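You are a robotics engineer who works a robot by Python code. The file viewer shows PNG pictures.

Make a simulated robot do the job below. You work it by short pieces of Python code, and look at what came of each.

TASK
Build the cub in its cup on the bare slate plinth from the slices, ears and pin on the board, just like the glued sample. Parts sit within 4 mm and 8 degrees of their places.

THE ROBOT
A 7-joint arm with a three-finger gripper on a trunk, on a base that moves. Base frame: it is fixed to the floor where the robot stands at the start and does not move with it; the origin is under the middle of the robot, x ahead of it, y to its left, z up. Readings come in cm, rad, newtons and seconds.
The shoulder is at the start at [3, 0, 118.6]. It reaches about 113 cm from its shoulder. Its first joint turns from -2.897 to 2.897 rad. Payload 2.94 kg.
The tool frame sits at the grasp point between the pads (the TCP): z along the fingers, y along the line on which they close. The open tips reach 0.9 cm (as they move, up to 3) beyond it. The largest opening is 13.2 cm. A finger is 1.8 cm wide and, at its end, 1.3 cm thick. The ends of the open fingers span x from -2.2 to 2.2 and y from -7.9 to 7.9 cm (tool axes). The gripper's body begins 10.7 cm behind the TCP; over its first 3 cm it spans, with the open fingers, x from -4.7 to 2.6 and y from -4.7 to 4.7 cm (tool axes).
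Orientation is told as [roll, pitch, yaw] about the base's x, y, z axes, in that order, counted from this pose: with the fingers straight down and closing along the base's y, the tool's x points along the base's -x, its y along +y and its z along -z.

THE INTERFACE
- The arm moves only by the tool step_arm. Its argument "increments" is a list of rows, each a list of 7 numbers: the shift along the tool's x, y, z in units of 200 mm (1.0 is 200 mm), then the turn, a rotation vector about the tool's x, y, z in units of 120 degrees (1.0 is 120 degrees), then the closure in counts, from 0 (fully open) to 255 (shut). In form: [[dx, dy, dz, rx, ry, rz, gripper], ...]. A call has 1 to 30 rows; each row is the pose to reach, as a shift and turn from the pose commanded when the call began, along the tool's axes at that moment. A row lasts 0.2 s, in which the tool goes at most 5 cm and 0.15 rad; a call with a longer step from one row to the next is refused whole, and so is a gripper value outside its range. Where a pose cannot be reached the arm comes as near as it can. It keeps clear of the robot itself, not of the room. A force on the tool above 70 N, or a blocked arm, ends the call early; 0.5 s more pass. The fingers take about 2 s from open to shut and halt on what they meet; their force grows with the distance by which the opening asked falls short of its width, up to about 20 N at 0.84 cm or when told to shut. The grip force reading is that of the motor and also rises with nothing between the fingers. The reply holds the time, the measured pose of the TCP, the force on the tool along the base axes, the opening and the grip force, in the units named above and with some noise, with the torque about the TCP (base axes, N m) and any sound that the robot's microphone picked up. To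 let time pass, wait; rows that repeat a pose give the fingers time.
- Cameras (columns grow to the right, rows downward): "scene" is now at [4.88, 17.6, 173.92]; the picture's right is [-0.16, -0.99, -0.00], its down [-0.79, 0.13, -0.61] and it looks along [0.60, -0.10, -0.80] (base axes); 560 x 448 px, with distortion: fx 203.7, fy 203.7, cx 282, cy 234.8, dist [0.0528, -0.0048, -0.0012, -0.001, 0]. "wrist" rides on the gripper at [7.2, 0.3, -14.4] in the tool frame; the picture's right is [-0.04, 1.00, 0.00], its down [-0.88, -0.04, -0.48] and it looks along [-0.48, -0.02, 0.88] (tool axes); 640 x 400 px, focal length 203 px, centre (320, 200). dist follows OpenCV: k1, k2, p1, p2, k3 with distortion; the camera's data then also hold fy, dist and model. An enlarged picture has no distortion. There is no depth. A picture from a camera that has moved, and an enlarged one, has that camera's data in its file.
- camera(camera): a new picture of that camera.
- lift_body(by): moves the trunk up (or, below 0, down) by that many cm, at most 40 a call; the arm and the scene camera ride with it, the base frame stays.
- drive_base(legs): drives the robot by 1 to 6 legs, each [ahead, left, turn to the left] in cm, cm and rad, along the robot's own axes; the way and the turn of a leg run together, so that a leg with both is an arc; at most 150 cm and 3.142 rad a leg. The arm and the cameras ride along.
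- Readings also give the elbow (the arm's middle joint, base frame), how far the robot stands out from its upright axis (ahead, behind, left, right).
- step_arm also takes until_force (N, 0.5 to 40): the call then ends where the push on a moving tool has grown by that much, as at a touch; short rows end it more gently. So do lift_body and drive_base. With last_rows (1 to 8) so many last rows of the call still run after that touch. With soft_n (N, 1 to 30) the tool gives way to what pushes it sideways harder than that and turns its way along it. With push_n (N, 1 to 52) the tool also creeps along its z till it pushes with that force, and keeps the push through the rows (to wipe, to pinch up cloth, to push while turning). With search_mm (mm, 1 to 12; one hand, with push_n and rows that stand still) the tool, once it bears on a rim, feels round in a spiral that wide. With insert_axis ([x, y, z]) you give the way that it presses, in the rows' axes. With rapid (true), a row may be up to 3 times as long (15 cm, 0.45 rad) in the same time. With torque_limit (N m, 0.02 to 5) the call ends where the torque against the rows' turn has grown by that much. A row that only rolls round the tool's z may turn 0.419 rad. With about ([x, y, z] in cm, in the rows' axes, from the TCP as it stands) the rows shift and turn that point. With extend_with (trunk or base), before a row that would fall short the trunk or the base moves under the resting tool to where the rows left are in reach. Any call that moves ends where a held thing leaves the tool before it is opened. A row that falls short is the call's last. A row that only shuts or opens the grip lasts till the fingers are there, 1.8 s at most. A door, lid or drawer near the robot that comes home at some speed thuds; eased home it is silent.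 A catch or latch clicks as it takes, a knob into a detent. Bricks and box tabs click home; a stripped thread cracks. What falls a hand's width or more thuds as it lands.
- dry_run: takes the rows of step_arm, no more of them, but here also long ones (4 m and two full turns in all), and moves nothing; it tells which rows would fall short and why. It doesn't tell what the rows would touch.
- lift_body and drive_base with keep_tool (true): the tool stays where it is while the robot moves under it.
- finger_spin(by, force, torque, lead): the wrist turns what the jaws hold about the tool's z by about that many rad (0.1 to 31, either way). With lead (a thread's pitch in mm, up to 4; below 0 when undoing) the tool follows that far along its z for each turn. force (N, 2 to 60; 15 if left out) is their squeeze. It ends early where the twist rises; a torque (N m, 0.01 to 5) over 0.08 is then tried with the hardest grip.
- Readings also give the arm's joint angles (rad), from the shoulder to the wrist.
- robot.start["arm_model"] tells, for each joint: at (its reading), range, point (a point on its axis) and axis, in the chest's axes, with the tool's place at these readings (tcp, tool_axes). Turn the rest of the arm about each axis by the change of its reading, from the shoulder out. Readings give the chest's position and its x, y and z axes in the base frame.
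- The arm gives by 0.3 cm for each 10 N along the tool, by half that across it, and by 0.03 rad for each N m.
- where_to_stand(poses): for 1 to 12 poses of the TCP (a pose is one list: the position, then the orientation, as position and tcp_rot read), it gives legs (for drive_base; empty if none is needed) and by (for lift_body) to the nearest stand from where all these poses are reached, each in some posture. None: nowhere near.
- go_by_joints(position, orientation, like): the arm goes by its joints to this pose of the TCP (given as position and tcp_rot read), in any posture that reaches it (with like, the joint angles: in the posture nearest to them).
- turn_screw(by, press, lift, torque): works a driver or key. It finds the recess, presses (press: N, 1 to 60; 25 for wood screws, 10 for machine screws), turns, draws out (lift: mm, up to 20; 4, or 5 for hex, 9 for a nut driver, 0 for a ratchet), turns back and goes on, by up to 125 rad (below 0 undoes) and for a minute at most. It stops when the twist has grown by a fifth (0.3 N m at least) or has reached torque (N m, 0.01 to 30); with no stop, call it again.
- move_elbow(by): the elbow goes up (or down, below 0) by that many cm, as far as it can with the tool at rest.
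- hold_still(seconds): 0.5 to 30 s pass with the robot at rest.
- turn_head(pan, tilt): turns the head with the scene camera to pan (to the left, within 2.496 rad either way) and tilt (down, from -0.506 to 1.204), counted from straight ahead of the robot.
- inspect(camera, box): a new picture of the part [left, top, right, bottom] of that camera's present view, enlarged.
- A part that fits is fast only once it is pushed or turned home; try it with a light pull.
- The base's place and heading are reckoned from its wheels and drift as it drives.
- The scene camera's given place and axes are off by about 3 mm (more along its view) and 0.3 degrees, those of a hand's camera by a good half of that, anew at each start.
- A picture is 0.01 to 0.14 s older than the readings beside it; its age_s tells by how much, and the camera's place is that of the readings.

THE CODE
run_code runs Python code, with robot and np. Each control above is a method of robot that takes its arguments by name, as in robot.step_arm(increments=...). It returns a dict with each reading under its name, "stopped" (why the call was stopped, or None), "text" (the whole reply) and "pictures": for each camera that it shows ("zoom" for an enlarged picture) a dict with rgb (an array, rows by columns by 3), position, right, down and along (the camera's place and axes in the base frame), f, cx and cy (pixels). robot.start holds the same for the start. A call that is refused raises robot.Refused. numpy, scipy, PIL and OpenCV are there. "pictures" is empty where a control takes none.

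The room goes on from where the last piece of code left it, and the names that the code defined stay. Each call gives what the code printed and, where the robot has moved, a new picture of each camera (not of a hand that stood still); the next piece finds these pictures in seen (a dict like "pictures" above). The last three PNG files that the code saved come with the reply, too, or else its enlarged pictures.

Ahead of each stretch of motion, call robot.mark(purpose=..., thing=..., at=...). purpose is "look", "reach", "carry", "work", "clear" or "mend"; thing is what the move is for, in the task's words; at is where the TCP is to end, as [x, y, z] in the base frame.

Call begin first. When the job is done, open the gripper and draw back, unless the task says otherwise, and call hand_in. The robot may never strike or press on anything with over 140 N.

Request:
begin()

```text
The code runs in /workdir/runs/start0.
time: 0.0
position: [38.85, -31.29, 102.52]
tcp_rot: [0.002, 0.0, 0.0]
wrist_force: [-0.1, 0.2, -0.3]
wrist_torque: [0.0, 0.03, 0.0]
gripper_width: 13.19
grip_force: 0.1
joint angles: [0.721, 0.005, 0.593, 1.798, 0.002, 0.744, -0.723]
elbow: [15.03, -11.0, 157.16]
trunk travel left (down, up): [-25.0, 29.0]
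robot x, y, heading: [0.16, -0.18, -0.003]
stands out: [45.5, 27.0, 27.1, 40.1]
chest position: [0.44, -0.17, 118.48]
chest axes: [[1.0, 0.0, -0.0029], [0.0, 1.0, 0.0012], [0.0029, -0.0012, 1.0]]
head pan, tilt: [-0.161, 0.916]
at 0 s; pictures: scene, wrist
```

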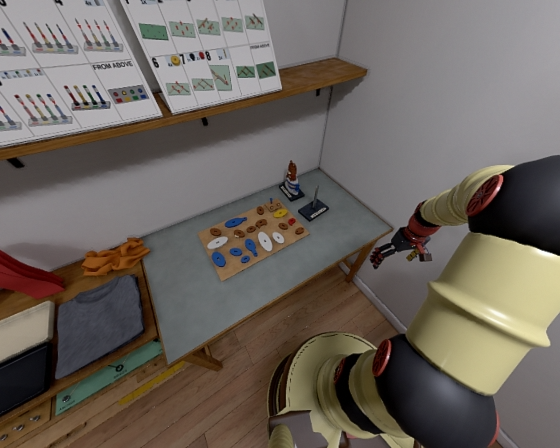

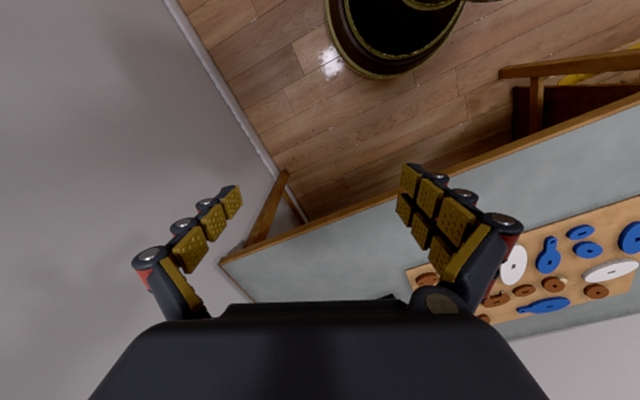

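```python
from PIL import Image
import json
print({k:(v if k!='pictures' else None) for k,v in robot.start.items()})
for k,p in robot.start['pictures'].items():
    print(k,{a:b for a,b in p.items() if a!='rgb'})
def save(p,name,scale=1):
    im=Image.fromarray(p['rgb'] if isinstance(p,dict) else p)
    if scale!=1: im=im.resize((int(im.width*scale),int(im.height*scale)),Image.LANCZOS)
    im.save(name)
r=robot.inspect(camera='scene',box=[190,150,340,285]); z0=r['pictures']['zoom']; print(z0['rgb'].shape,{a:b for a,b in z0.items() if a!='rgb'}); save(z0,'a.png')
r=robot.inspect(camera='scene',box=[265,150,340,225]); z1=r['pictures']['zoom']; save(z1,'b.png')
r=robot.inspect(camera='scene',box=[120,0,290,120]); z2=r['pictures']['zoom']; save(z2,'c.png')
```

```text
{'stopped': None, 'text': 'time: 0.0\nposition: [38.85, -31.29, 102.52]\ntcp_rot: [0.002, 0.0, 0.0]\nwrist_force: [-0.1, 0.2, -0.3]\nwrist_torque: [0.0, 0.03, 0.0]\ngripper_width: 13.19\ngrip_force: 0.1\njoint angles: [0.721, 0.005, 0.593, 1.798, 0.002, 0.744, -0.723]\nelbow: [15.03, -11.0, 157.16]\ntrunk travel left (down, up): [-25.0, 29.0]\nrobot x, y, heading: [0.16, -0.18, -0.003]\nstands out: [45.5, 27.0, 27.1, 40.1]\nchest position: [0.44, -0.17, 118.48]\nchest axes: [[1.0, 0.0, -0.0029], [0.0, 1.0, 0.0012], [0.0029, -0.0012, 1.0]]\nhead pan, tilt: [-0.161, 0.916]', 'time': 0.0, 'position': [38.85, -31.29, 102.52], 'tcp_rot': [0.002, 0.0, 0.0], 'wrist_force': [-0.1, 0.2, -0.3], 'wrist_torque': [0.0, 0.03, 0.0], 'gripper_width': 13.19, 'grip_force': 0.1, 'joint angles': [0.721, 0.005, 0.593, 1.798, 0.002, 0.744, -0.723], 'elbow': [15.03, -11.0, 157.16], 'trunk travel left (down, up)': [-25.0, 29.0], 'robot x, y, heading': [0.16, -0.18, -0.003], 'stands out': [45.5, 27.0, 27.1, 40.1], 'chest position': [0.44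, -0.17, 118.48], 'chest axes': [[1.0, 0.0, -0.0029], [0.0, 1.0, 0.0012], [0.0029, -0.0012, 1.0]], 'head pan, tilt': [-0.161, 0.916], 'pictures': None, 'arm_model': {'at': [0.72117, 0.00576, 0.59289, 1.79769, 0.00157, 0.74368, -0.72222], 'range': [[-2.86234, 2.86234], [-1.46608, 2.05949], [-0.45379, 1.65806], [0.03491, 2.56563], [-2.86234, 2.86234], [-2.00713, 2.00713], [-3.00197, 3.00197]], 'point': [[2.7, 0.12, -17.68], [2.65, 0.14, 0.12], [2.68, 0.08, 22.47], [14.67, -10.48, 38.65], [23.72, -18.42, 31.8], [38.08, -31.02, 11.23], [38.11, -31.03, 4.23]], 'axis': [[0.0029, -0.0012, -1.0], [0.6602, 0.7511, 0.0011], [0.6602, 0.7511, 0.0011], [0.6602, 0.7511, 0.0011], [0.5115, -0.4486, -0.7329], [0.6611, 0.7503, 0.0021], [0.0048, -0.0014, -1.0]], 'slides': [False, False, False, False, False, False, False], 'tcp': [38.21, -31.05, -15.57], 'tool_axes': [[-1.0, 0.0, -0.0048], [0.0, 1.0, -0.0014], [0.0048, -0.0014, -1.0]]}}
scene {'position': array([  4.88,  17.6 , 173.92]), 'right': array([-1.602e-01, -9.871e-01, -7.000e-04]), 'down': array([-0.785 ,  0.1278, -0.6061]), 'along': array([ 0.5984, -0.0965, -0.7954]), 'f': 203.7, 'cx': 282.0, 'cy': 234.8, 'fy': 203.7, 'dist': array([ 0.0528, -0.0048, -0.0012, -0.001 ,  0.    ]), 'model': 'radial', 'age_s': 0.041}
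wrist {'position': array([ 31.65, -30.93, 116.93]), 'right': array([0.0441, 0.9991, 0.0012]), 'down': array([ 0.8791, -0.0394,  0.475 ]), 'along': array([ 0.4746, -0.0199, -0.88  ]), 'f': 202.6, 'cx': 320.0, 'cy': 200.0, 'age_s': 0.047}
(445, 560, 3) {'position': array([  4.88,  17.6 , 173.92]), 'right': array([-1.602e-01, -9.871e-01, -7.000e-04]), 'down': array([-0.785 ,  0.1278, -0.6061]), 'along': array([ 0.5984, -0.0965, -0.7954]), 'f': 677.5, 'cx': 335.0, 'cy': 278.9, 'age_s': 0.041}
at 0 s; pictures: a.png, b.png, c.png
```

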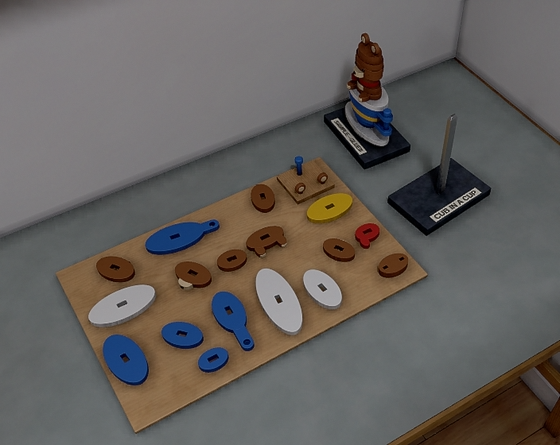

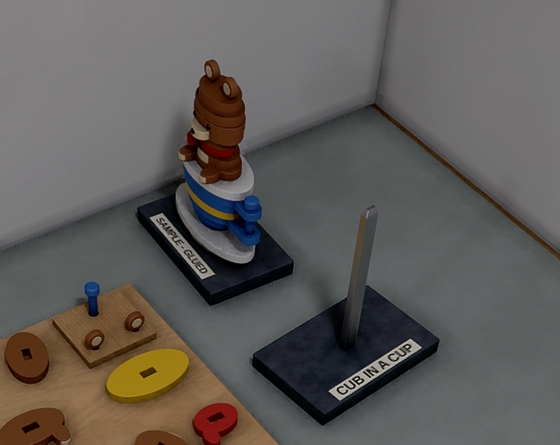

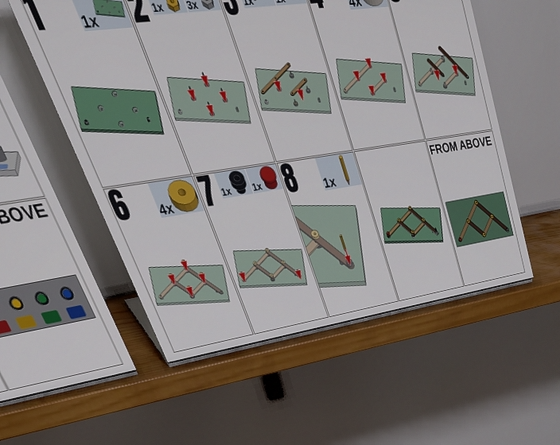

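```python
def zoom(box,cam='scene',name=None,scale=1):
    r=robot.inspect(camera=cam,box=list(box)); z=r['pictures']['zoom']
    if name: save(z,name,scale)
    return z
za=zoom([268,155,318,205],name='a.png',scale=2)
zb=zoom([195,208,265,282],name='b.png',scale=2)
zc=zoom([240,190,315,255],name='c.png',scale=2)
for z in (za,zb,zc): print(z['rgb'].shape,z['f'],z['cx'],z['cy'])
```

```text
(445, 560, 3) 1839.8 180.6 713.7
(445, 560, 3) 1228.5 590.8 161.4
(445, 560, 3) 1399.0 310.5 306.4
at 0 s; pictures: a.png, b.png, c.png
```

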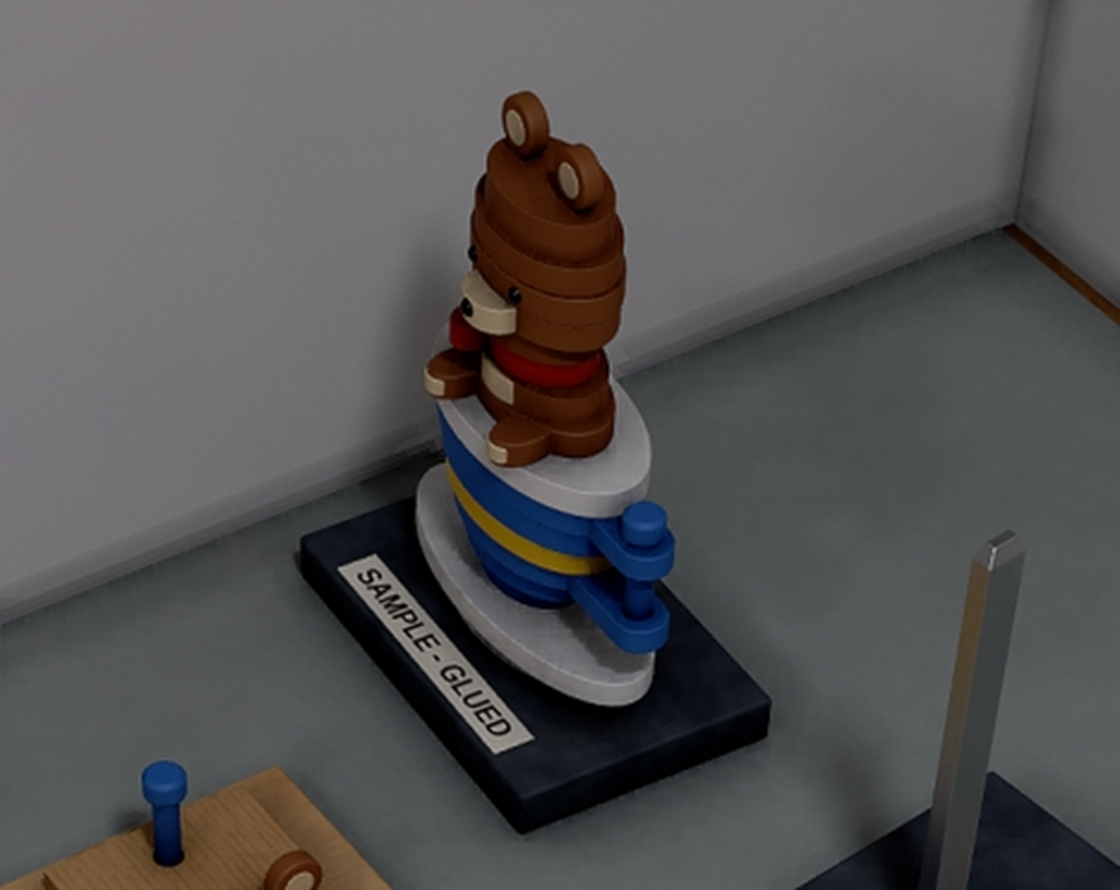

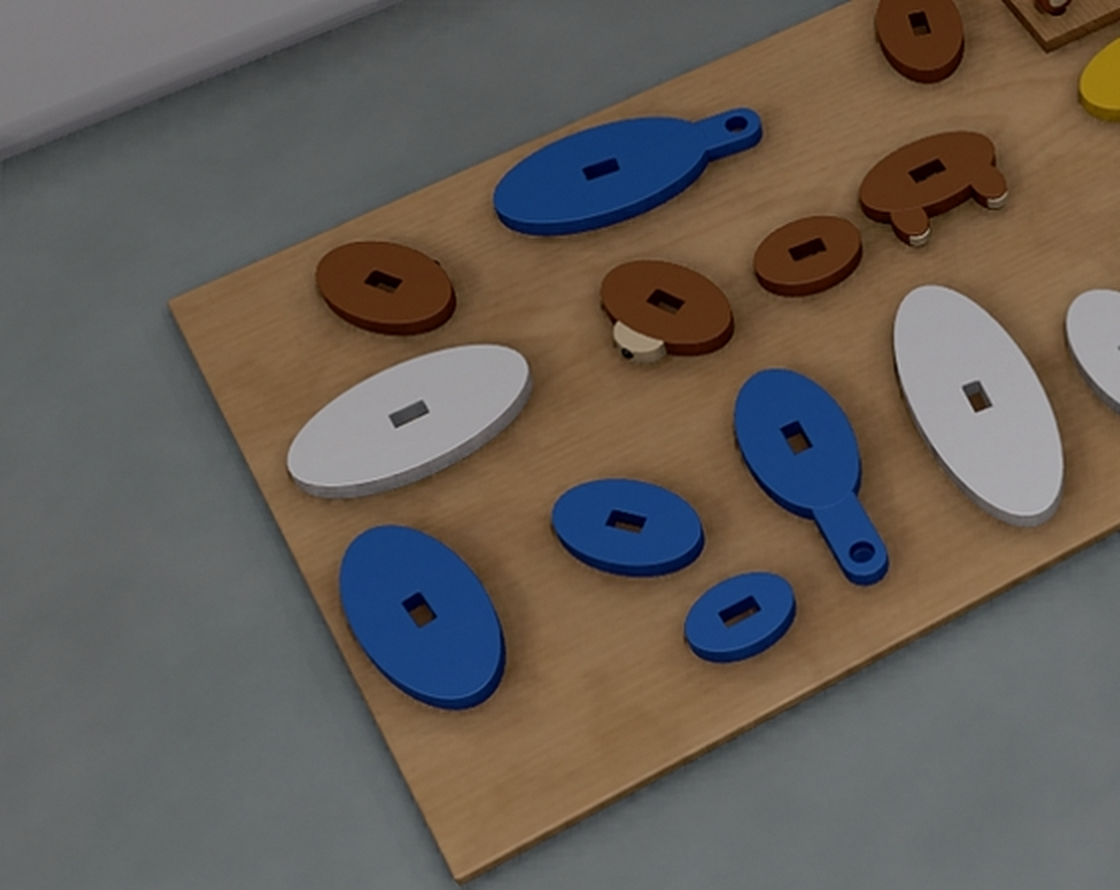

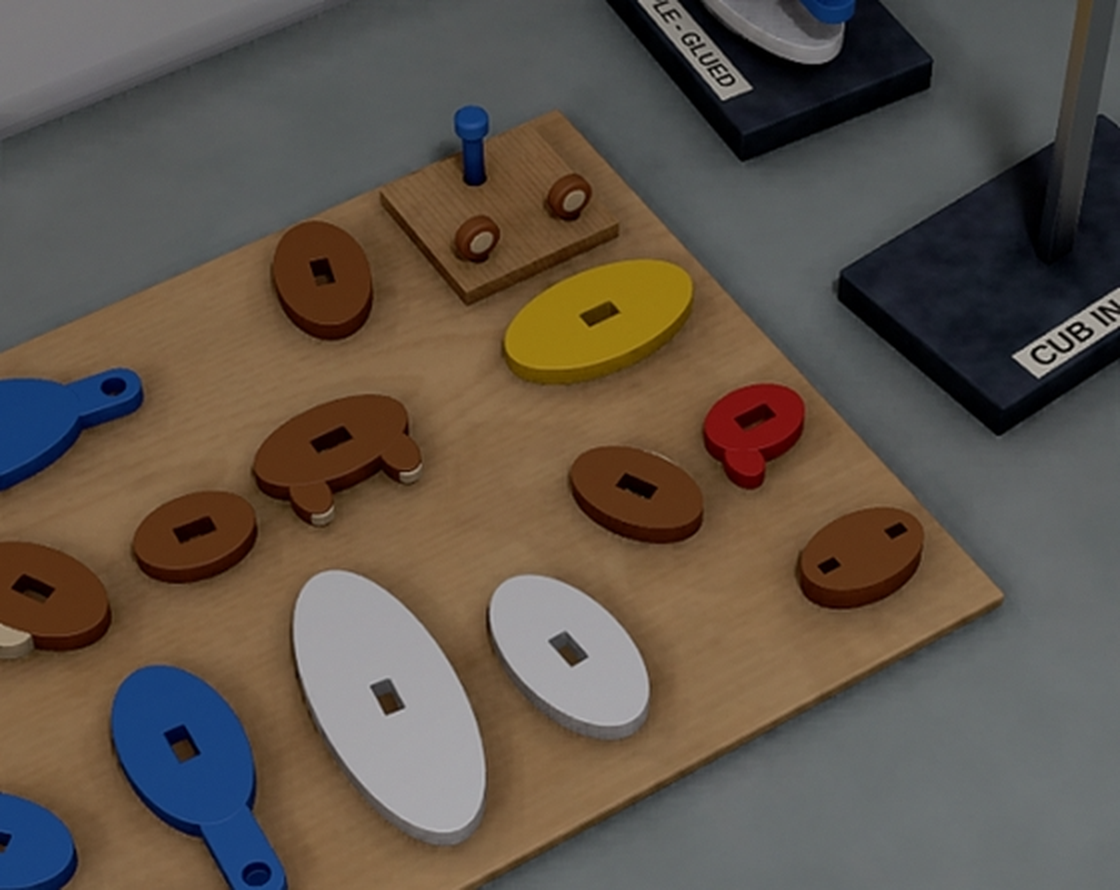

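```python
import cv2
def ray(p,u,v):
    if 'dist' in p and p.get('dist') is not None and np.any(p['dist']):
        K=np.array([[p['f'],0,p['cx']],[0,p.get('fy',p['f']),p['cy']],[0,0,1.]])
        x,y=cv2.undistortPoints(np.array([[[u,v]]],float),K,np.array(p['dist'],float))[0,0]
    else:
        x=(u-p['cx'])/p['f']; y=(v-p['cy'])/p['f']
    d=np.array(p['along'])+x*np.array(p['right'])+y*np.array(p['down'])
    return np.array(p['position'],float),d/np.linalg.norm(d)
def onz(p,u,v,z):
    o,d=ray(p,u,v); return o+d*(z-o[2])/d[2]
def proj(p,X):
    X=np.atleast_2d(X)-np.array(p['position'])
    x=X@p['right']; y=X@p['down']; zz=X@p['along']
    x=x/zz;y=y/zz
    if 'dist' in p and p.get('dist') is not None and np.any(p['dist']):
        k1,k2,p1,p2,k3=p['dist']; r2=x*x+y*y; rad=1+k1*r2+k2*r2*r2+k3*r2**3
        x,y=x*rad+2*p1*x*y+p2*(r2+2*x*x), y*rad+p1*(r2+2*y*y)+2*p2*x*y
    return np.stack([x*p['f']+p['cx'],y*p.get('fy',p['f'])+p['cy']],-1)
def tri(obs):
    A=np.zeros((3,3));b=np.zeros(3)
    rs=[ray(*o) for o in obs]
    for o,d in rs:
        M=np.eye(3)-np.outer(d,d);A+=M;b+=M@o
    X=np.linalg.solve(A,b)
    return X,[float(np.linalg.norm(np.cross(X-o,d))) for o,d in rs]
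zw=zoom([480,200,640,340],cam='wrist',name='a.png',scale=2)
print(zw['rgb'].shape,zw['f'],zw['cx'],zw['cy'])
zall=zoom([130,150,400,370],name='b.png',scale=2)
```

```text
(400, 640, 3) 578.7 -274.3 0.0
at 0 s; pictures: a.png, b.png
```

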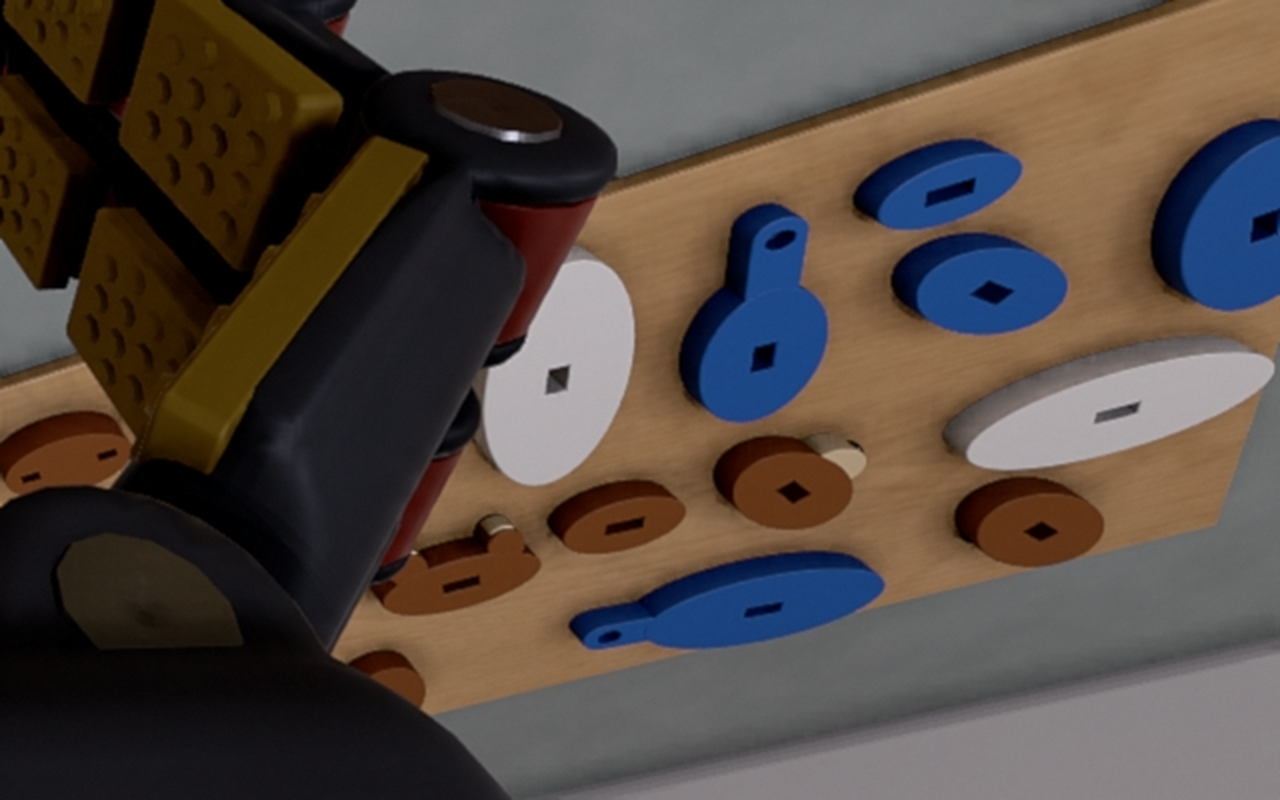

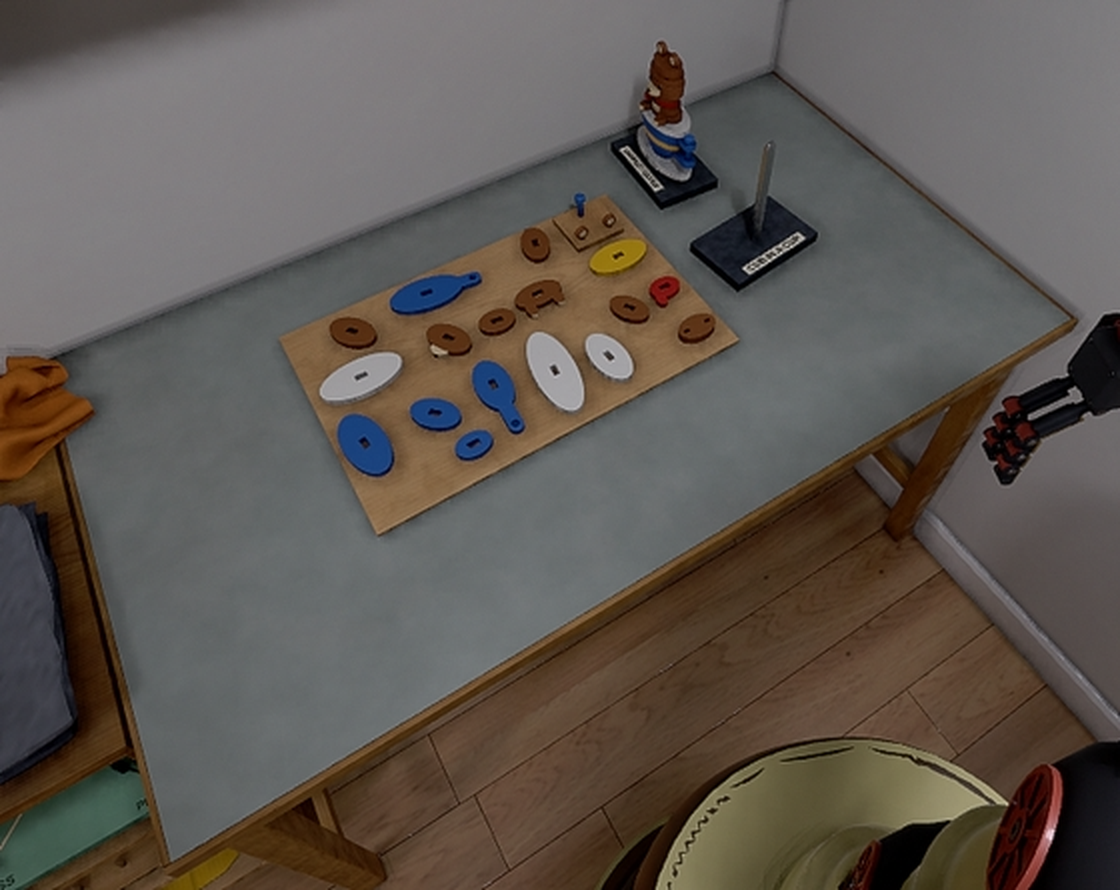

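```python
def h(u,v): return ((u+.5)/2-.5,(v+.5)/2-.5)
pairs={'blue_s':((739,612),(951,192)),'blue_m':((626,521),(992,292)),'blue_lh':((795,437),(764,356)),'saucer':((977,396),(557,379)),'rim':((408,413),(1117,412)),'eyes':((383,281),(1041,531)),'muzzle':((665,301),(793,491)),'bsmall':((807,249),(625,526)),'legs':((927,171),(461,584)),'blue_sh':((601,168),(763,609))}
for k,(a,b) in pairs.items():
    X,e=tri([(zb,*h(*a)),(zw,*h(*b))]); print(k,X.round(2),np.round(e,2))
```

```text
blue_s [63.14 28.1  79.66] [0.05 0.05]
blue_m [68.72 32.92 79.65] [0.01 0.01]
blue_lh [72.08 25.04 79.68] [0.02 0.02]
saucer [73.   16.41 79.76] [0.02 0.02]
rim [76.41 42.89 79.63] [0.02 0.02]
eyes [84.59 44.3  79.68] [0.03 0.03]
muzzle [81.1  30.74 79.69] [0.04 0.04]
bsmall [83.17 23.71 79.78] [0.04 0.04]
legs [87.27 17.38 79.79] [0.05 0.05]
blue_sh [90.13 33.65 79.74] [0.08 0.08]
at 0 s; pictures: none, as the robot has not moved
```

```python
def ortho(p,z,xr,yr,res=0.05):
    # image: up = +x, left = +y
    xs=np.arange(xr[1],xr[0],-res); ys=np.arange(yr[1],yr[0],-res)
    X,Y=np.meshgrid(xs,ys,indexing='ij')
    P=np.stack([X.ravel(),Y.ravel(),np.full(X.size,z)],-1)
    uv=proj(p,P).astype(np.float32).reshape(X.shape+(2,))
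    img=cv2.remap(p['rgb'],uv[...,0],uv[...,1],cv2.INTER_CUBIC)
    H,W=p['rgb'].shape[:2]
    m=(uv[...,0]>=1)&(uv[...,0]<=W-2)&(uv[...,1]>=1)&(uv[...,1]<=H-2)
    return img,m
def grid(img,xr,yr,res,step=5):
    img=np.ascontiguousarray(img.copy())
    for x in np.arange(np.ceil(xr[0]/step)*step,xr[1],step):
        v=int(round((xr[1]-x)/res)); cv2.line(img,(0,v),(12,v),(255,255,0),1); cv2.putText(img,'%g'%x,(14,v+4),0,0.4,(255,255,0),1)
    for y in np.arange(np.ceil(yr[0]/step)*step,yr[1],step):
        u=int(round((yr[1]-y)/res)); cv2.line(img,(u,0),(u,12),(255,255,0),1); cv2.putText(img,'%g'%y,(u-8,24),0,0.4,(255,255,0),1)
    return img
tiles=[]
for u in range(190,330,35):
    for v in range(165,280,30):
        tiles.append(zoom([u,v,u+60,v+48]))
def mosaic(tiles,z,xr,yr,res):
    acc=None
    for t in tiles:
        im,m=ortho(t,z,xr,yr,res)
        if acc is None: acc=np.zeros(im.shape);w=np.zeros(m.shape)
        acc+=im*m[...,None];w+=m
    return (acc/np.maximum(w,1)[...,None]).astype(np.uint8)
xr=(50,115);yr=(-30,55)
M=mosaic(tiles,79.7,xr,yr,0.06)
save(grid(M,xr,yr,0.06),'a.png')
for nm,(u,v) in {'tFL':(168,862),'tFR':(1076,322),'tBR':(775,72),'tBL':(55,355)}.items(): print(nm,onz(zall,*h(u,v),77.9).round(1))
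```

```text
tFL [21.5 60.4 77.9]
tFR [ 70.7 -60.2  77.9]
tBR [137.5 -33.   77.9]
tBL [88.5 86.6 77.9]
at 0 s; pictures: a.png
```

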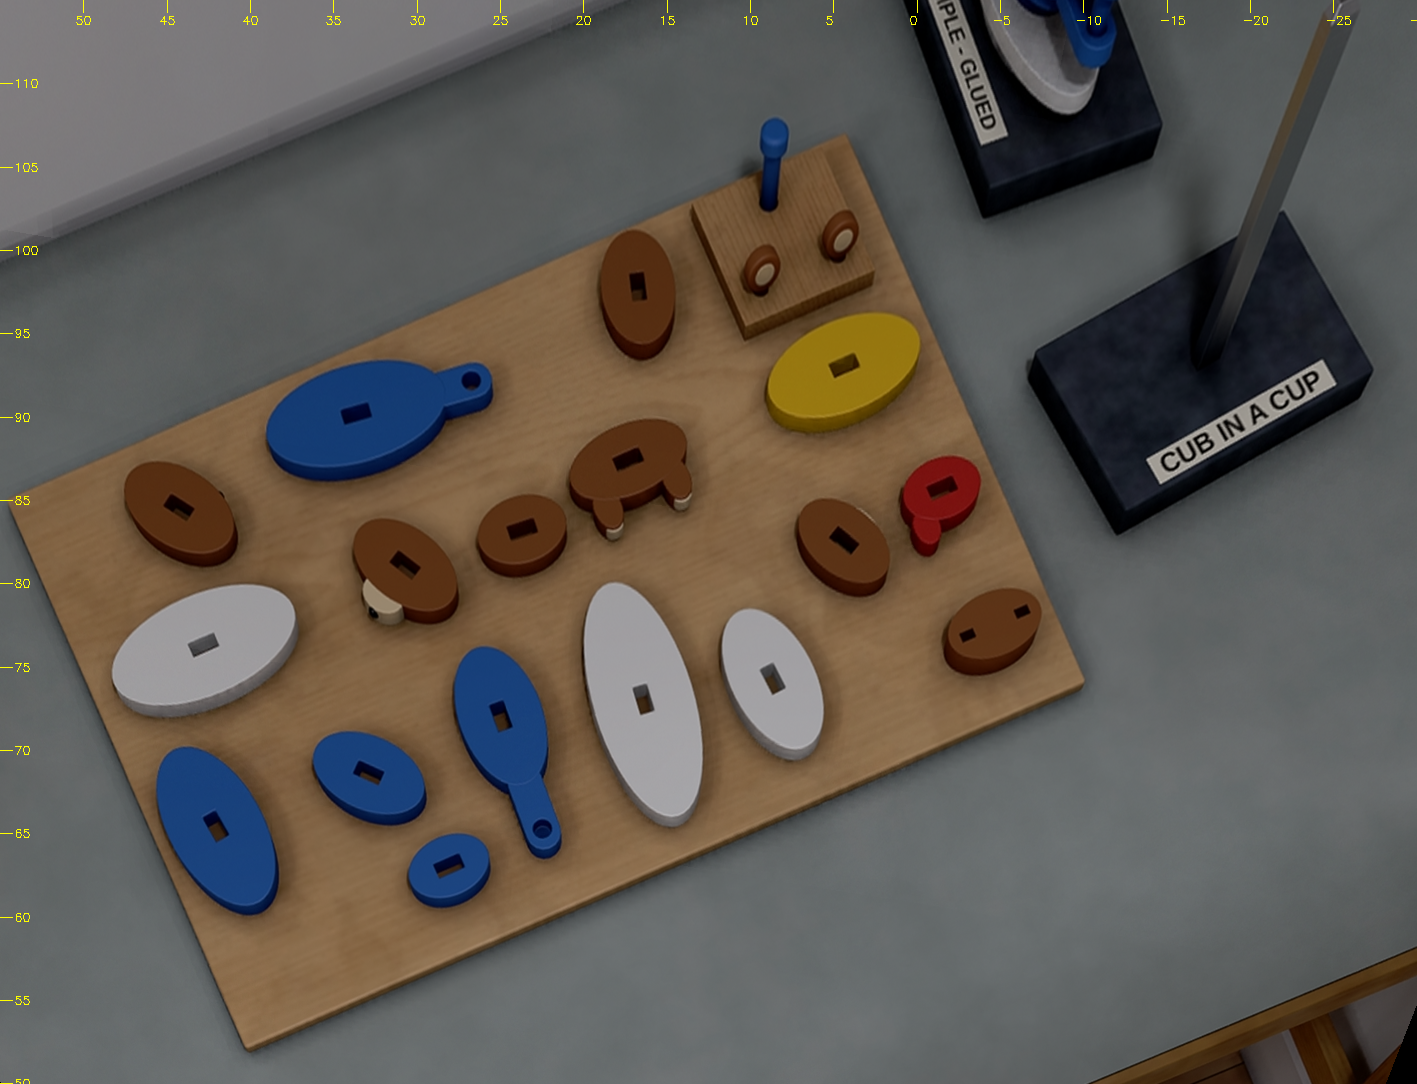

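```python
zh=zoom([362,215,442,280],name='a.png',scale=2)
zp=zoom([295,178,335,226],name='b.png',scale=2)
zf=zoom([120,150,540,330],cam='wrist',name='c.png',scale=2)
```

```text
at 0 s; pictures: a.png, b.png, c.png
```

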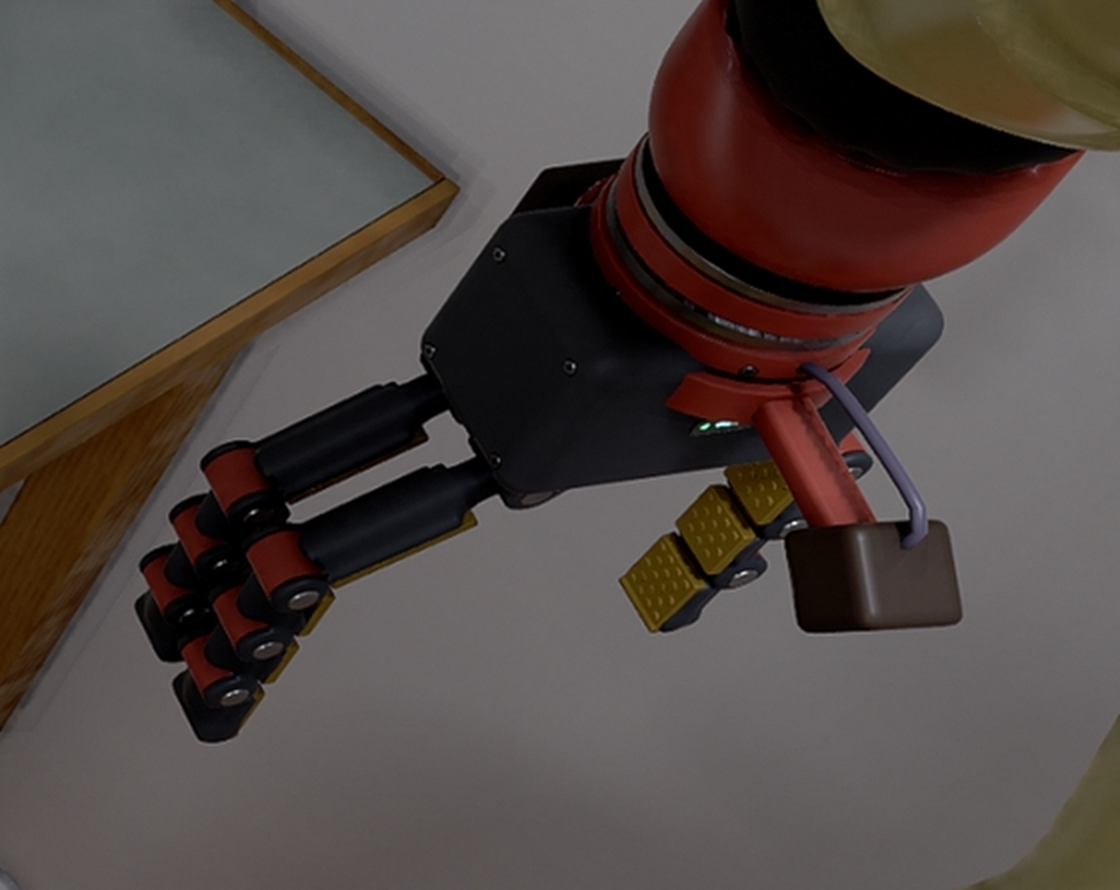

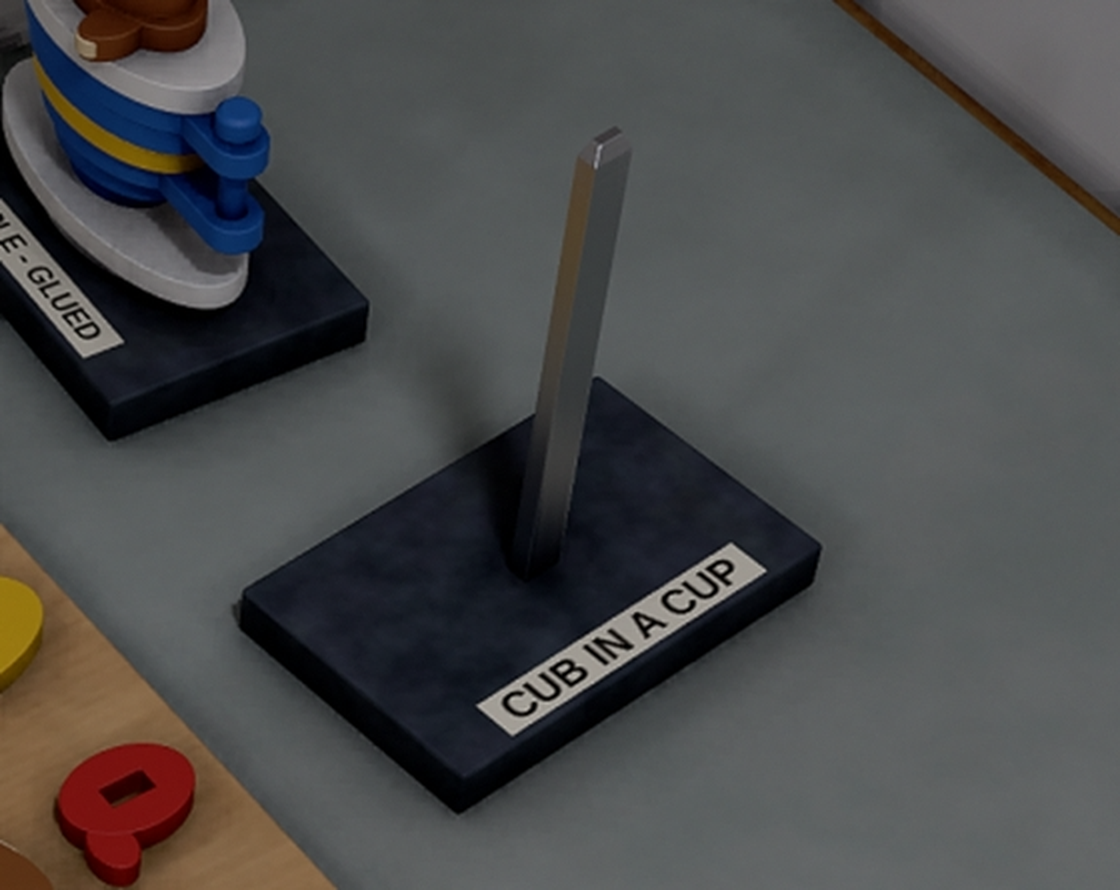

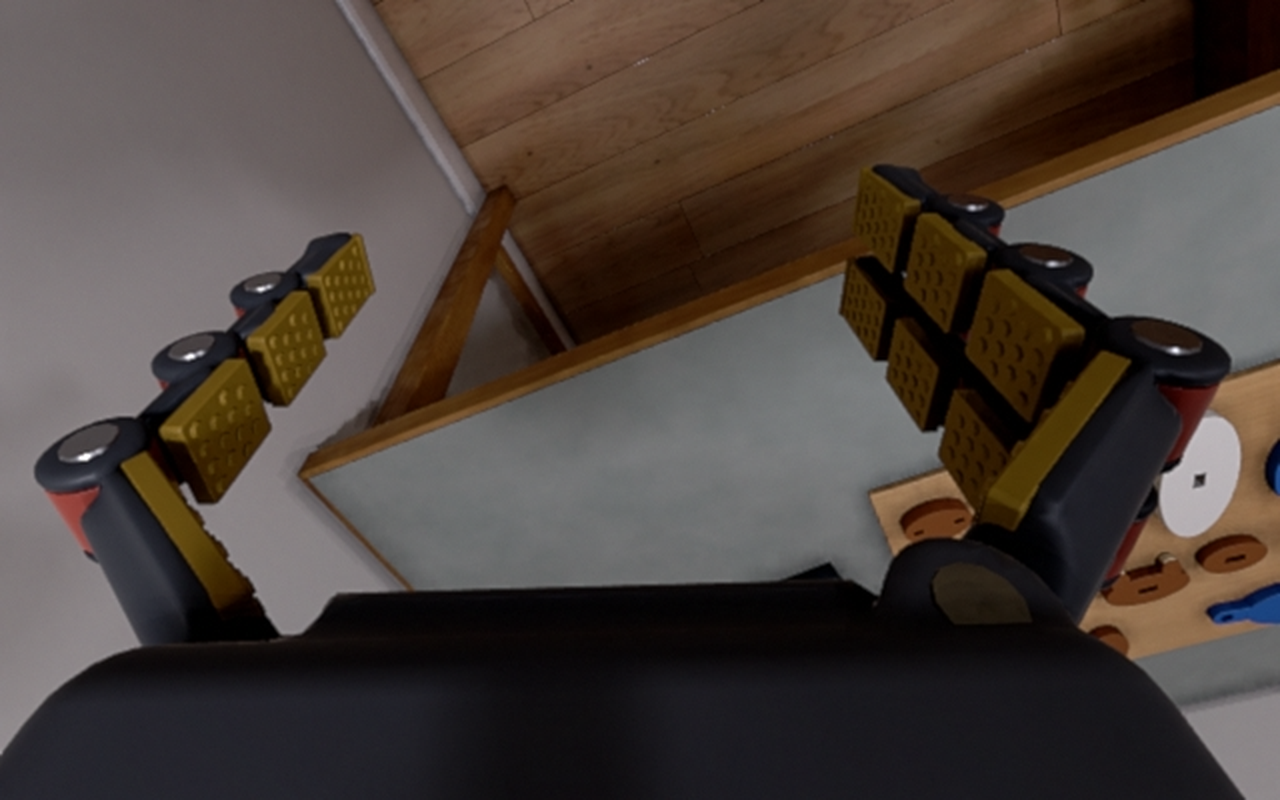

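```python
from scipy.spatial.transform import Rotation as Rot
zpl=79.7
cs=[onz(zp,*h(*q),zpl) for q in [(243,592),(460,780),(822,546),(598,377)]]
print(np.round(cs,2), [np.linalg.norm(cs[i]-cs[(i+1)%4]).round(2) for i in range(4)])
c=np.mean(cs,0); print(c, np.degrees(np.arctan2(*(cs[2]-cs[1])[1::-1])), np.degrees(np.arctan2(*(cs[3]-cs[0])[1::-1])))
b=onz(zp,*h(538,562),zpl); print('base',b)
o,d=ray(zp,*h(607,134)); 
for hh in (17,18,19,20): print(hh,onz(zp,*h(607,134),zpl+hh))
print('plinth bottom corner', [onz(zp,*h(460,813),z).round(2) for z in (77.5,78,78.3)])
cs2=[onz(za,*h(*q),zpl) for q in [(301,540),(520,797),(770,700)]]
print(np.round(cs2,2),(cs2[0]+cs2[2])/2,np.degrees(np.arctan2(*(cs2[1]-cs2[0])[1::-1])))
```

```text
[[ 93.84  -7.09  79.7 ]
 [ 84.28 -12.37  79.7 ]
 [ 92.78 -27.37  79.7 ]
 [102.3  -21.94  79.7 ]] [np.float64(10.92), np.float64(17.23), np.float64(10.96), np.float64(17.09)]
[ 93.29877083 -17.19280263  79.7       ] -60.456620754492825 -60.32972651352359
base [ 93.60780204 -17.45018979  79.7       ]
17 [ 95.41549214 -17.99063017  96.7       ]
18 [ 94.24305635 -17.52973105  97.7       ]
19 [ 93.07062055 -17.06883192  98.7       ]
20 [ 91.89818476 -16.6079328   99.7       ]
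plinth bottom corner [array([ 84.7 , -12.72,  77.5 ]), array([ 84.29, -12.56,  78.  ]), array([ 84.04, -12.47,  78.3 ])]
[[119.61   1.48  79.7 ]
 [103.81  -4.32  79.7 ]
 [107.51 -14.66  79.7 ]] [113.56418487  -6.58977499  79.7       ] -159.84010194820712
at 0 s; pictures: none, as the robot has not moved
```

```python
from scipy.optimize import least_squares, minimize
from scipy import ndimage as ndi
ZT=79.7
def px2xy(u,v): return np.array([115-v*0.06,55-u*0.06])
init={ # slot px, a, b, angle of long axis (deg, base)
'foot':((772,679),4.6,2.7,20),'saucer':((643,699),7.3,3.2,15),'blue_s':((449,866),2.6,1.9,-65),'blue_m':((368,773),3.6,2.3,62),
'blue_lh':((500,716),4.3,2.6,-160),'yellow':((844,365),4.9,2.7,-65),'blue_l':((215,826),5.3,2.9,28),'blue_sh':((356,413),5.5,3.0,-75),
'rim':((203,644),5.8,3.2,-68),'legs':((628,459),3.7,2.1,-65),'belly':((844,541),3.1,2.1,45),'bsmall':((522,529),2.7,2.0,-70),
'scarf':((941,488),2.5,1.8,-65),'muzzle':((404,565),3.4,2.2,-132),'eyes':((179,507),3.6,2.3,52),'brow':((638,286),3.4,2.2,3),'top':((994,623),3.1,1.9,-66)}
S={}
for k,(p,a,b,an) in init.items():
    S[k]=dict(c=px2xy(*p),a=a,b=b,ang=np.radians(an))
def zoom_at(X,half_cm,cam='scene',P=None):
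    P=P or robot.camera(camera=cam)['pictures'][cam]
    uv=proj(P,X)[0]; d=np.dot(np.array(X)-P['position'],P['along']); hw=half_cm*P['f']/d
    H,W=P['rgb'].shape[:2]
    hh=hw; hw=hw*W/H
    box=[max(0,uv[0]-hw),max(0,uv[1]-hh),min(W,uv[0]+hw),min(H,uv[1]+hh)]
    return zoom([int(round(x)) for x in box],cam)
P0=robot.start['pictures']['scene']
Z0={k:zoom_at([*s['c'],ZT],10,P=P0) for k,s in S.items()}
def local(p,c,ang,z,hw=8,hh=5,res=0.025):
    # picture right = long axis (u), picture down = front
    u=np.array([np.cos(ang),np.sin(ang)]); f=np.array([np.sin(ang),-np.cos(ang)])
    a=np.arange(-hw,hw+1e-6,res); b=np.arange(-hh,hh+1e-6,res)
    A,B=np.meshgrid(a,b)
    XY=np.array(c[:2])+A[...,None]*u+B[...,None]*f
    P=np.concatenate([XY,np.full(A.shape+(1,),z)],-1).reshape(-1,3)
    uv=proj(p,P).astype(np.float32).reshape(A.shape+(2,))
    return cv2.remap(p['rgb'],uv[...,0],uv[...,1],cv2.INTER_CUBIC)
def gam(im,g=0.65): return (255*(im/255.)**g).astype(np.uint8)
ims=[]
for k,s in S.items():
    im=np.ascontiguousarray(gam(local(Z0[k],s['c'],s['ang'],ZT,hw=8,hh=5,res=0.04)))
    cv2.putText(im,k,(4,14),0,0.5,(255,255,255),1); ims.append(im)
ims+= [np.zeros_like(ims[0])]*3
save(np.vstack([np.hstack(ims[i*4:i*4+4]) for i in range(5)]),'a.png')
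```

```text
at 0 s; pictures: a.png
```

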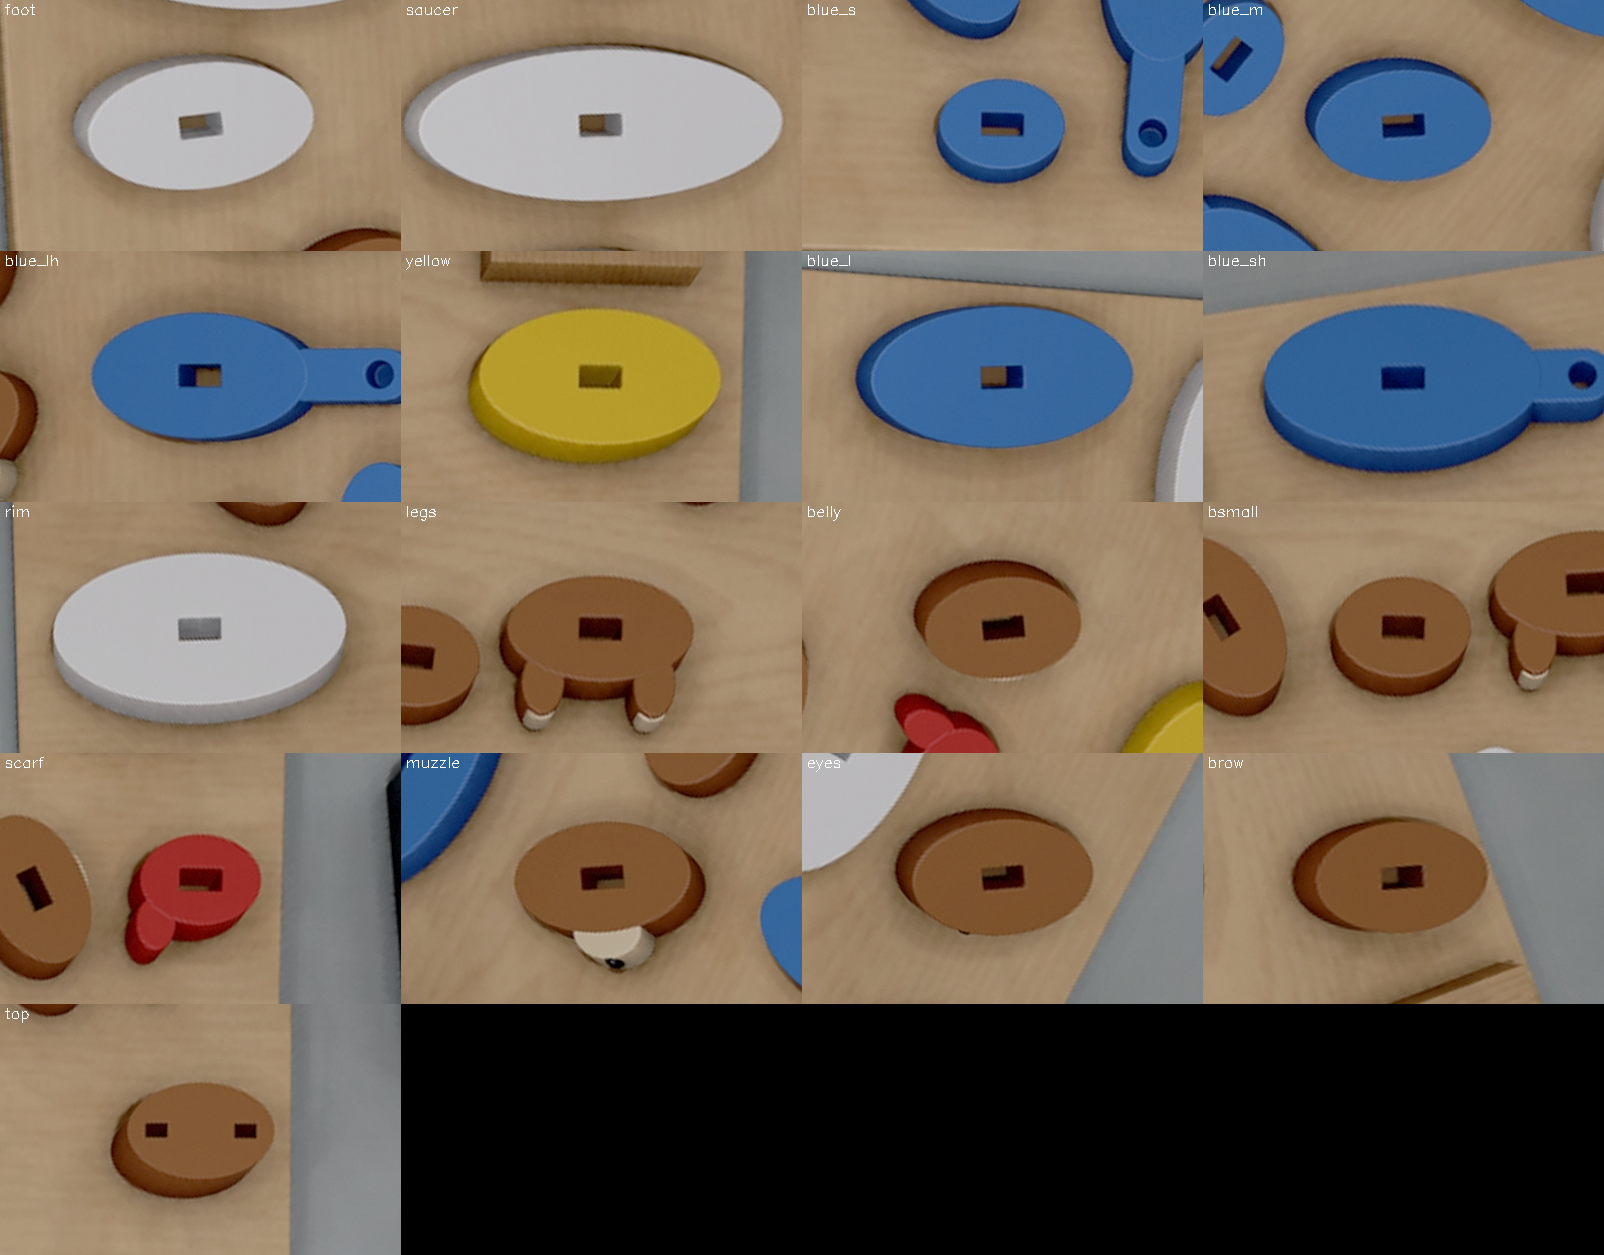

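```python
def sample_img(p,P):
    uv=proj(p,P.reshape(-1,3)).astype(np.float32).reshape(P.shape[:-1]+(2,))
    if '_f' not in p: p['_f']=cv2.GaussianBlur(np.sqrt(p['rgb'].astype(np.float32))*16,(0,0),0.6)
    return cv2.remap(p['_f'],uv[...,0],uv[...,1],cv2.INTER_LINEAR,borderMode=cv2.BORDER_REPLICATE)
def ell_pts(c,a,b,ang,n=120):
    t=np.linspace(0,2*np.pi,n,endpoint=False)
    R=np.array([[np.cos(ang),-np.sin(ang)],[np.sin(ang),np.cos(ang)]])
    p=np.stack([a*np.cos(t),b*np.sin(t)],-1)@R.T+np.array(c[:2])
    nn=np.stack([b*np.cos(t),a*np.sin(t)],-1)@R.T; nn/=np.linalg.norm(nn,axis=1)[:,None]
    return p,nn
def fit_ell(p,c,a,b,ang,z,th=1.2,fix=False,rng=(0.35,0.2,0.12),mask=None):
    # silhouette fit: far side from the top face, near side from the bottom face
    x=np.array([c[0],c[1],a,b,ang])
    for w in rng:
        pts,nn=ell_pts(x[:2],*x[2:])
        toward=((np.array(p['position'][:2])-pts)*nn).sum(1)>0
        zz=np.where(toward,z-th,z)
        s=np.arange(-w,w+1e-6,0.01)
        XY=pts[:,None]+s[None,:,None]*nn[:,None]
        P=np.concatenate([XY,np.broadcast_to(zz[:,None,None],XY.shape[:2]+(1,))],-1)
        I=sample_img(p,P)
        G=np.linalg.norm(ndi.gaussian_filter1d(I,2,axis=1,order=1,mode='nearest'),axis=-1)
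        j=G.argmax(1); E=pts+s[j][:,None]*nn
        ok=(j>0)&(j<len(s)-1)
        if mask is not None: ok&=mask(P[:,len(s)//2])
        def res(y):
            y=full(y)
            R=np.array([[np.cos(y[4]),np.sin(y[4])],[-np.sin(y[4]),np.cos(y[4])]])
            q=(E[ok]-y[:2])@R.T
            F=(q[:,0]/y[2])**2+(q[:,1]/y[3])**2
            g=np.hypot(q[:,0]/y[2]**2,q[:,1]/y[3]**2)/np.sqrt(F)
            return (np.sqrt(F)-1)/g
        full=(lambda y:np.array([y[0],y[1],a,b,y[2]])) if fix else (lambda y:y)
        r=least_squares(res,x[[0,1,4]] if fix else x,loss='cauchy',f_scale=0.025); x=full(r.x)
    return x,float(np.median(np.abs(r.fun))),int(ok.sum())
S['foot'].update(ang=np.radians(25),a=4.5,b=2.55); S['belly'].update(ang=np.radians(50),b=2.0); S['eyes'].update(ang=np.radians(54)); S['blue_m'].update(ang=np.radians(65),a=3.5,b=2.2)
for k,s in S.items():
    x,e,n=fit_ell(Z0[k],s['c'],s['a'],s['b'],s['ang'],ZT if k!='top' else ZT+0.3,th=1.2 if k!='top' else 1.5)
    print(k,x[:4].round(2),round(np.degrees(x[4]),1),round(e,3),n,(x[:2]-s['c']).round(2))
    s.update(c=x[:2],a=x[2],b=x[3],ang=x[4])
```

```text
foot [74.37  8.66  4.46  2.47] 28.0 0.01 120 [ 0.11 -0.02]
saucer [73.1  16.42  7.19  3.  ] 16.9 0.009 120 [0.04 0.  ]
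blue_s [63.15 28.1   2.49  1.73] -67.3 0.01 120 [0.11 0.04]
blue_m [68.69 32.93  3.48  2.16] 66.6 0.009 120 [0.07 0.01]
blue_lh [72.15 24.97  4.25  2.49] -158.8 0.009 120 [ 0.11 -0.03]
yellow [93.15  4.39  4.78  2.64] -66.7 0.011 120 [0.05 0.03]
blue_l [65.5  42.09  5.15  2.81] 30.1 0.01 120 [ 0.06 -0.01]
blue_sh [90.25 33.67  5.48  2.82] -73.9 0.011 120 [0.03 0.03]
rim [76.37 42.85  5.82  2.95] -66.4 0.01 120 [0.01 0.03]
legs [87.49 17.33  3.69  2.03] -67.2 0.012 120 [0.03 0.01]
belly [82.63  4.36  3.1   1.96] 51.9 0.01 120 [ 0.09 -0.  ]
bsmall [83.35 23.71  2.68  1.92] -72.8 0.01 120 [0.09 0.03]
scarf [85.76 -1.51  2.36  1.74] -68.6 0.01 120 [ 0.04 -0.05]
muzzle [81.17 30.72  3.48  2.18] -126.2 0.01 120 [ 0.07 -0.04]
eyes [84.65 44.32  3.56  2.26] 58.9 0.01 120 [0.07 0.06]
brow [97.86 16.76  3.34  2.2 ] 7.6 0.01 120 [0.02 0.04]
top [77.4  -4.62  2.9   1.87] -67.6 0.01 120 [-0.22  0.02]
at 0 s; pictures: none, as the robot has not moved
```

```python
COL={'foot':(200,200,200),'saucer':(200,200,200),'rim':(200,200,200),'yellow':(200,160,20),'scarf':(170,20,20)}
def colr(k): return COL.get(k,(30,80,170) if k.startswith('blue') else (130,70,30))
def overlay(p,order,c,ang,z0,th=1.2,sc=3,lines=True):
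    im=np.ascontiguousarray(np.array(Image.fromarray(gam(p['rgb'],0.6)).resize((p['rgb'].shape[1]*sc,p['rgb'].shape[0]*sc),Image.LANCZOS)))
    mod=im.copy(); L=np.zeros(im.shape[:2],np.uint8)
    for i,k in enumerate(order):
        s=S[k]; pts,_=ell_pts(c,s['a'],s['b'],ang)
        t=th if k!='top' else 1.6
        lo=(proj(p,np.c_[pts,np.full(len(pts),z0+i*th)])+.5)*sc-.5; hi=(proj(p,np.c_[pts,np.full(len(pts),z0+i*th+t)])+.5)*sc-.5
        hull=cv2.convexHull(np.round(np.vstack([lo,hi])).astype(np.int32)); hi=np.round(hi).astype(np.int32)
        cv2.fillPoly(mod,[hull],tuple(int(.7*x) for x in colr(k))); cv2.fillPoly(mod,[hi],colr(k)); cv2.polylines(mod,[hull,hi],True,(0,0,0),1)
        cv2.fillPoly(L,[hull],0); cv2.polylines(L,[hull,hi],True,255,1)
    ov=im.copy(); ov[L>0]=(0,255,0)
    return im,ov,mod
order=['foot','saucer','blue_s','blue_m','blue_lh','yellow','blue_l','blue_sh','rim','legs','belly','scarf','bsmall','muzzle','eyes','brow','top']
im,ov,mod=overlay(za,order,(113.56,-6.59),np.radians(-159.84),79.7)
save(np.hstack([x[60:1150,560:1080] for x in (im,ov,mod)]),'a.png')
```

```text
at 0 s; pictures: a.png
```

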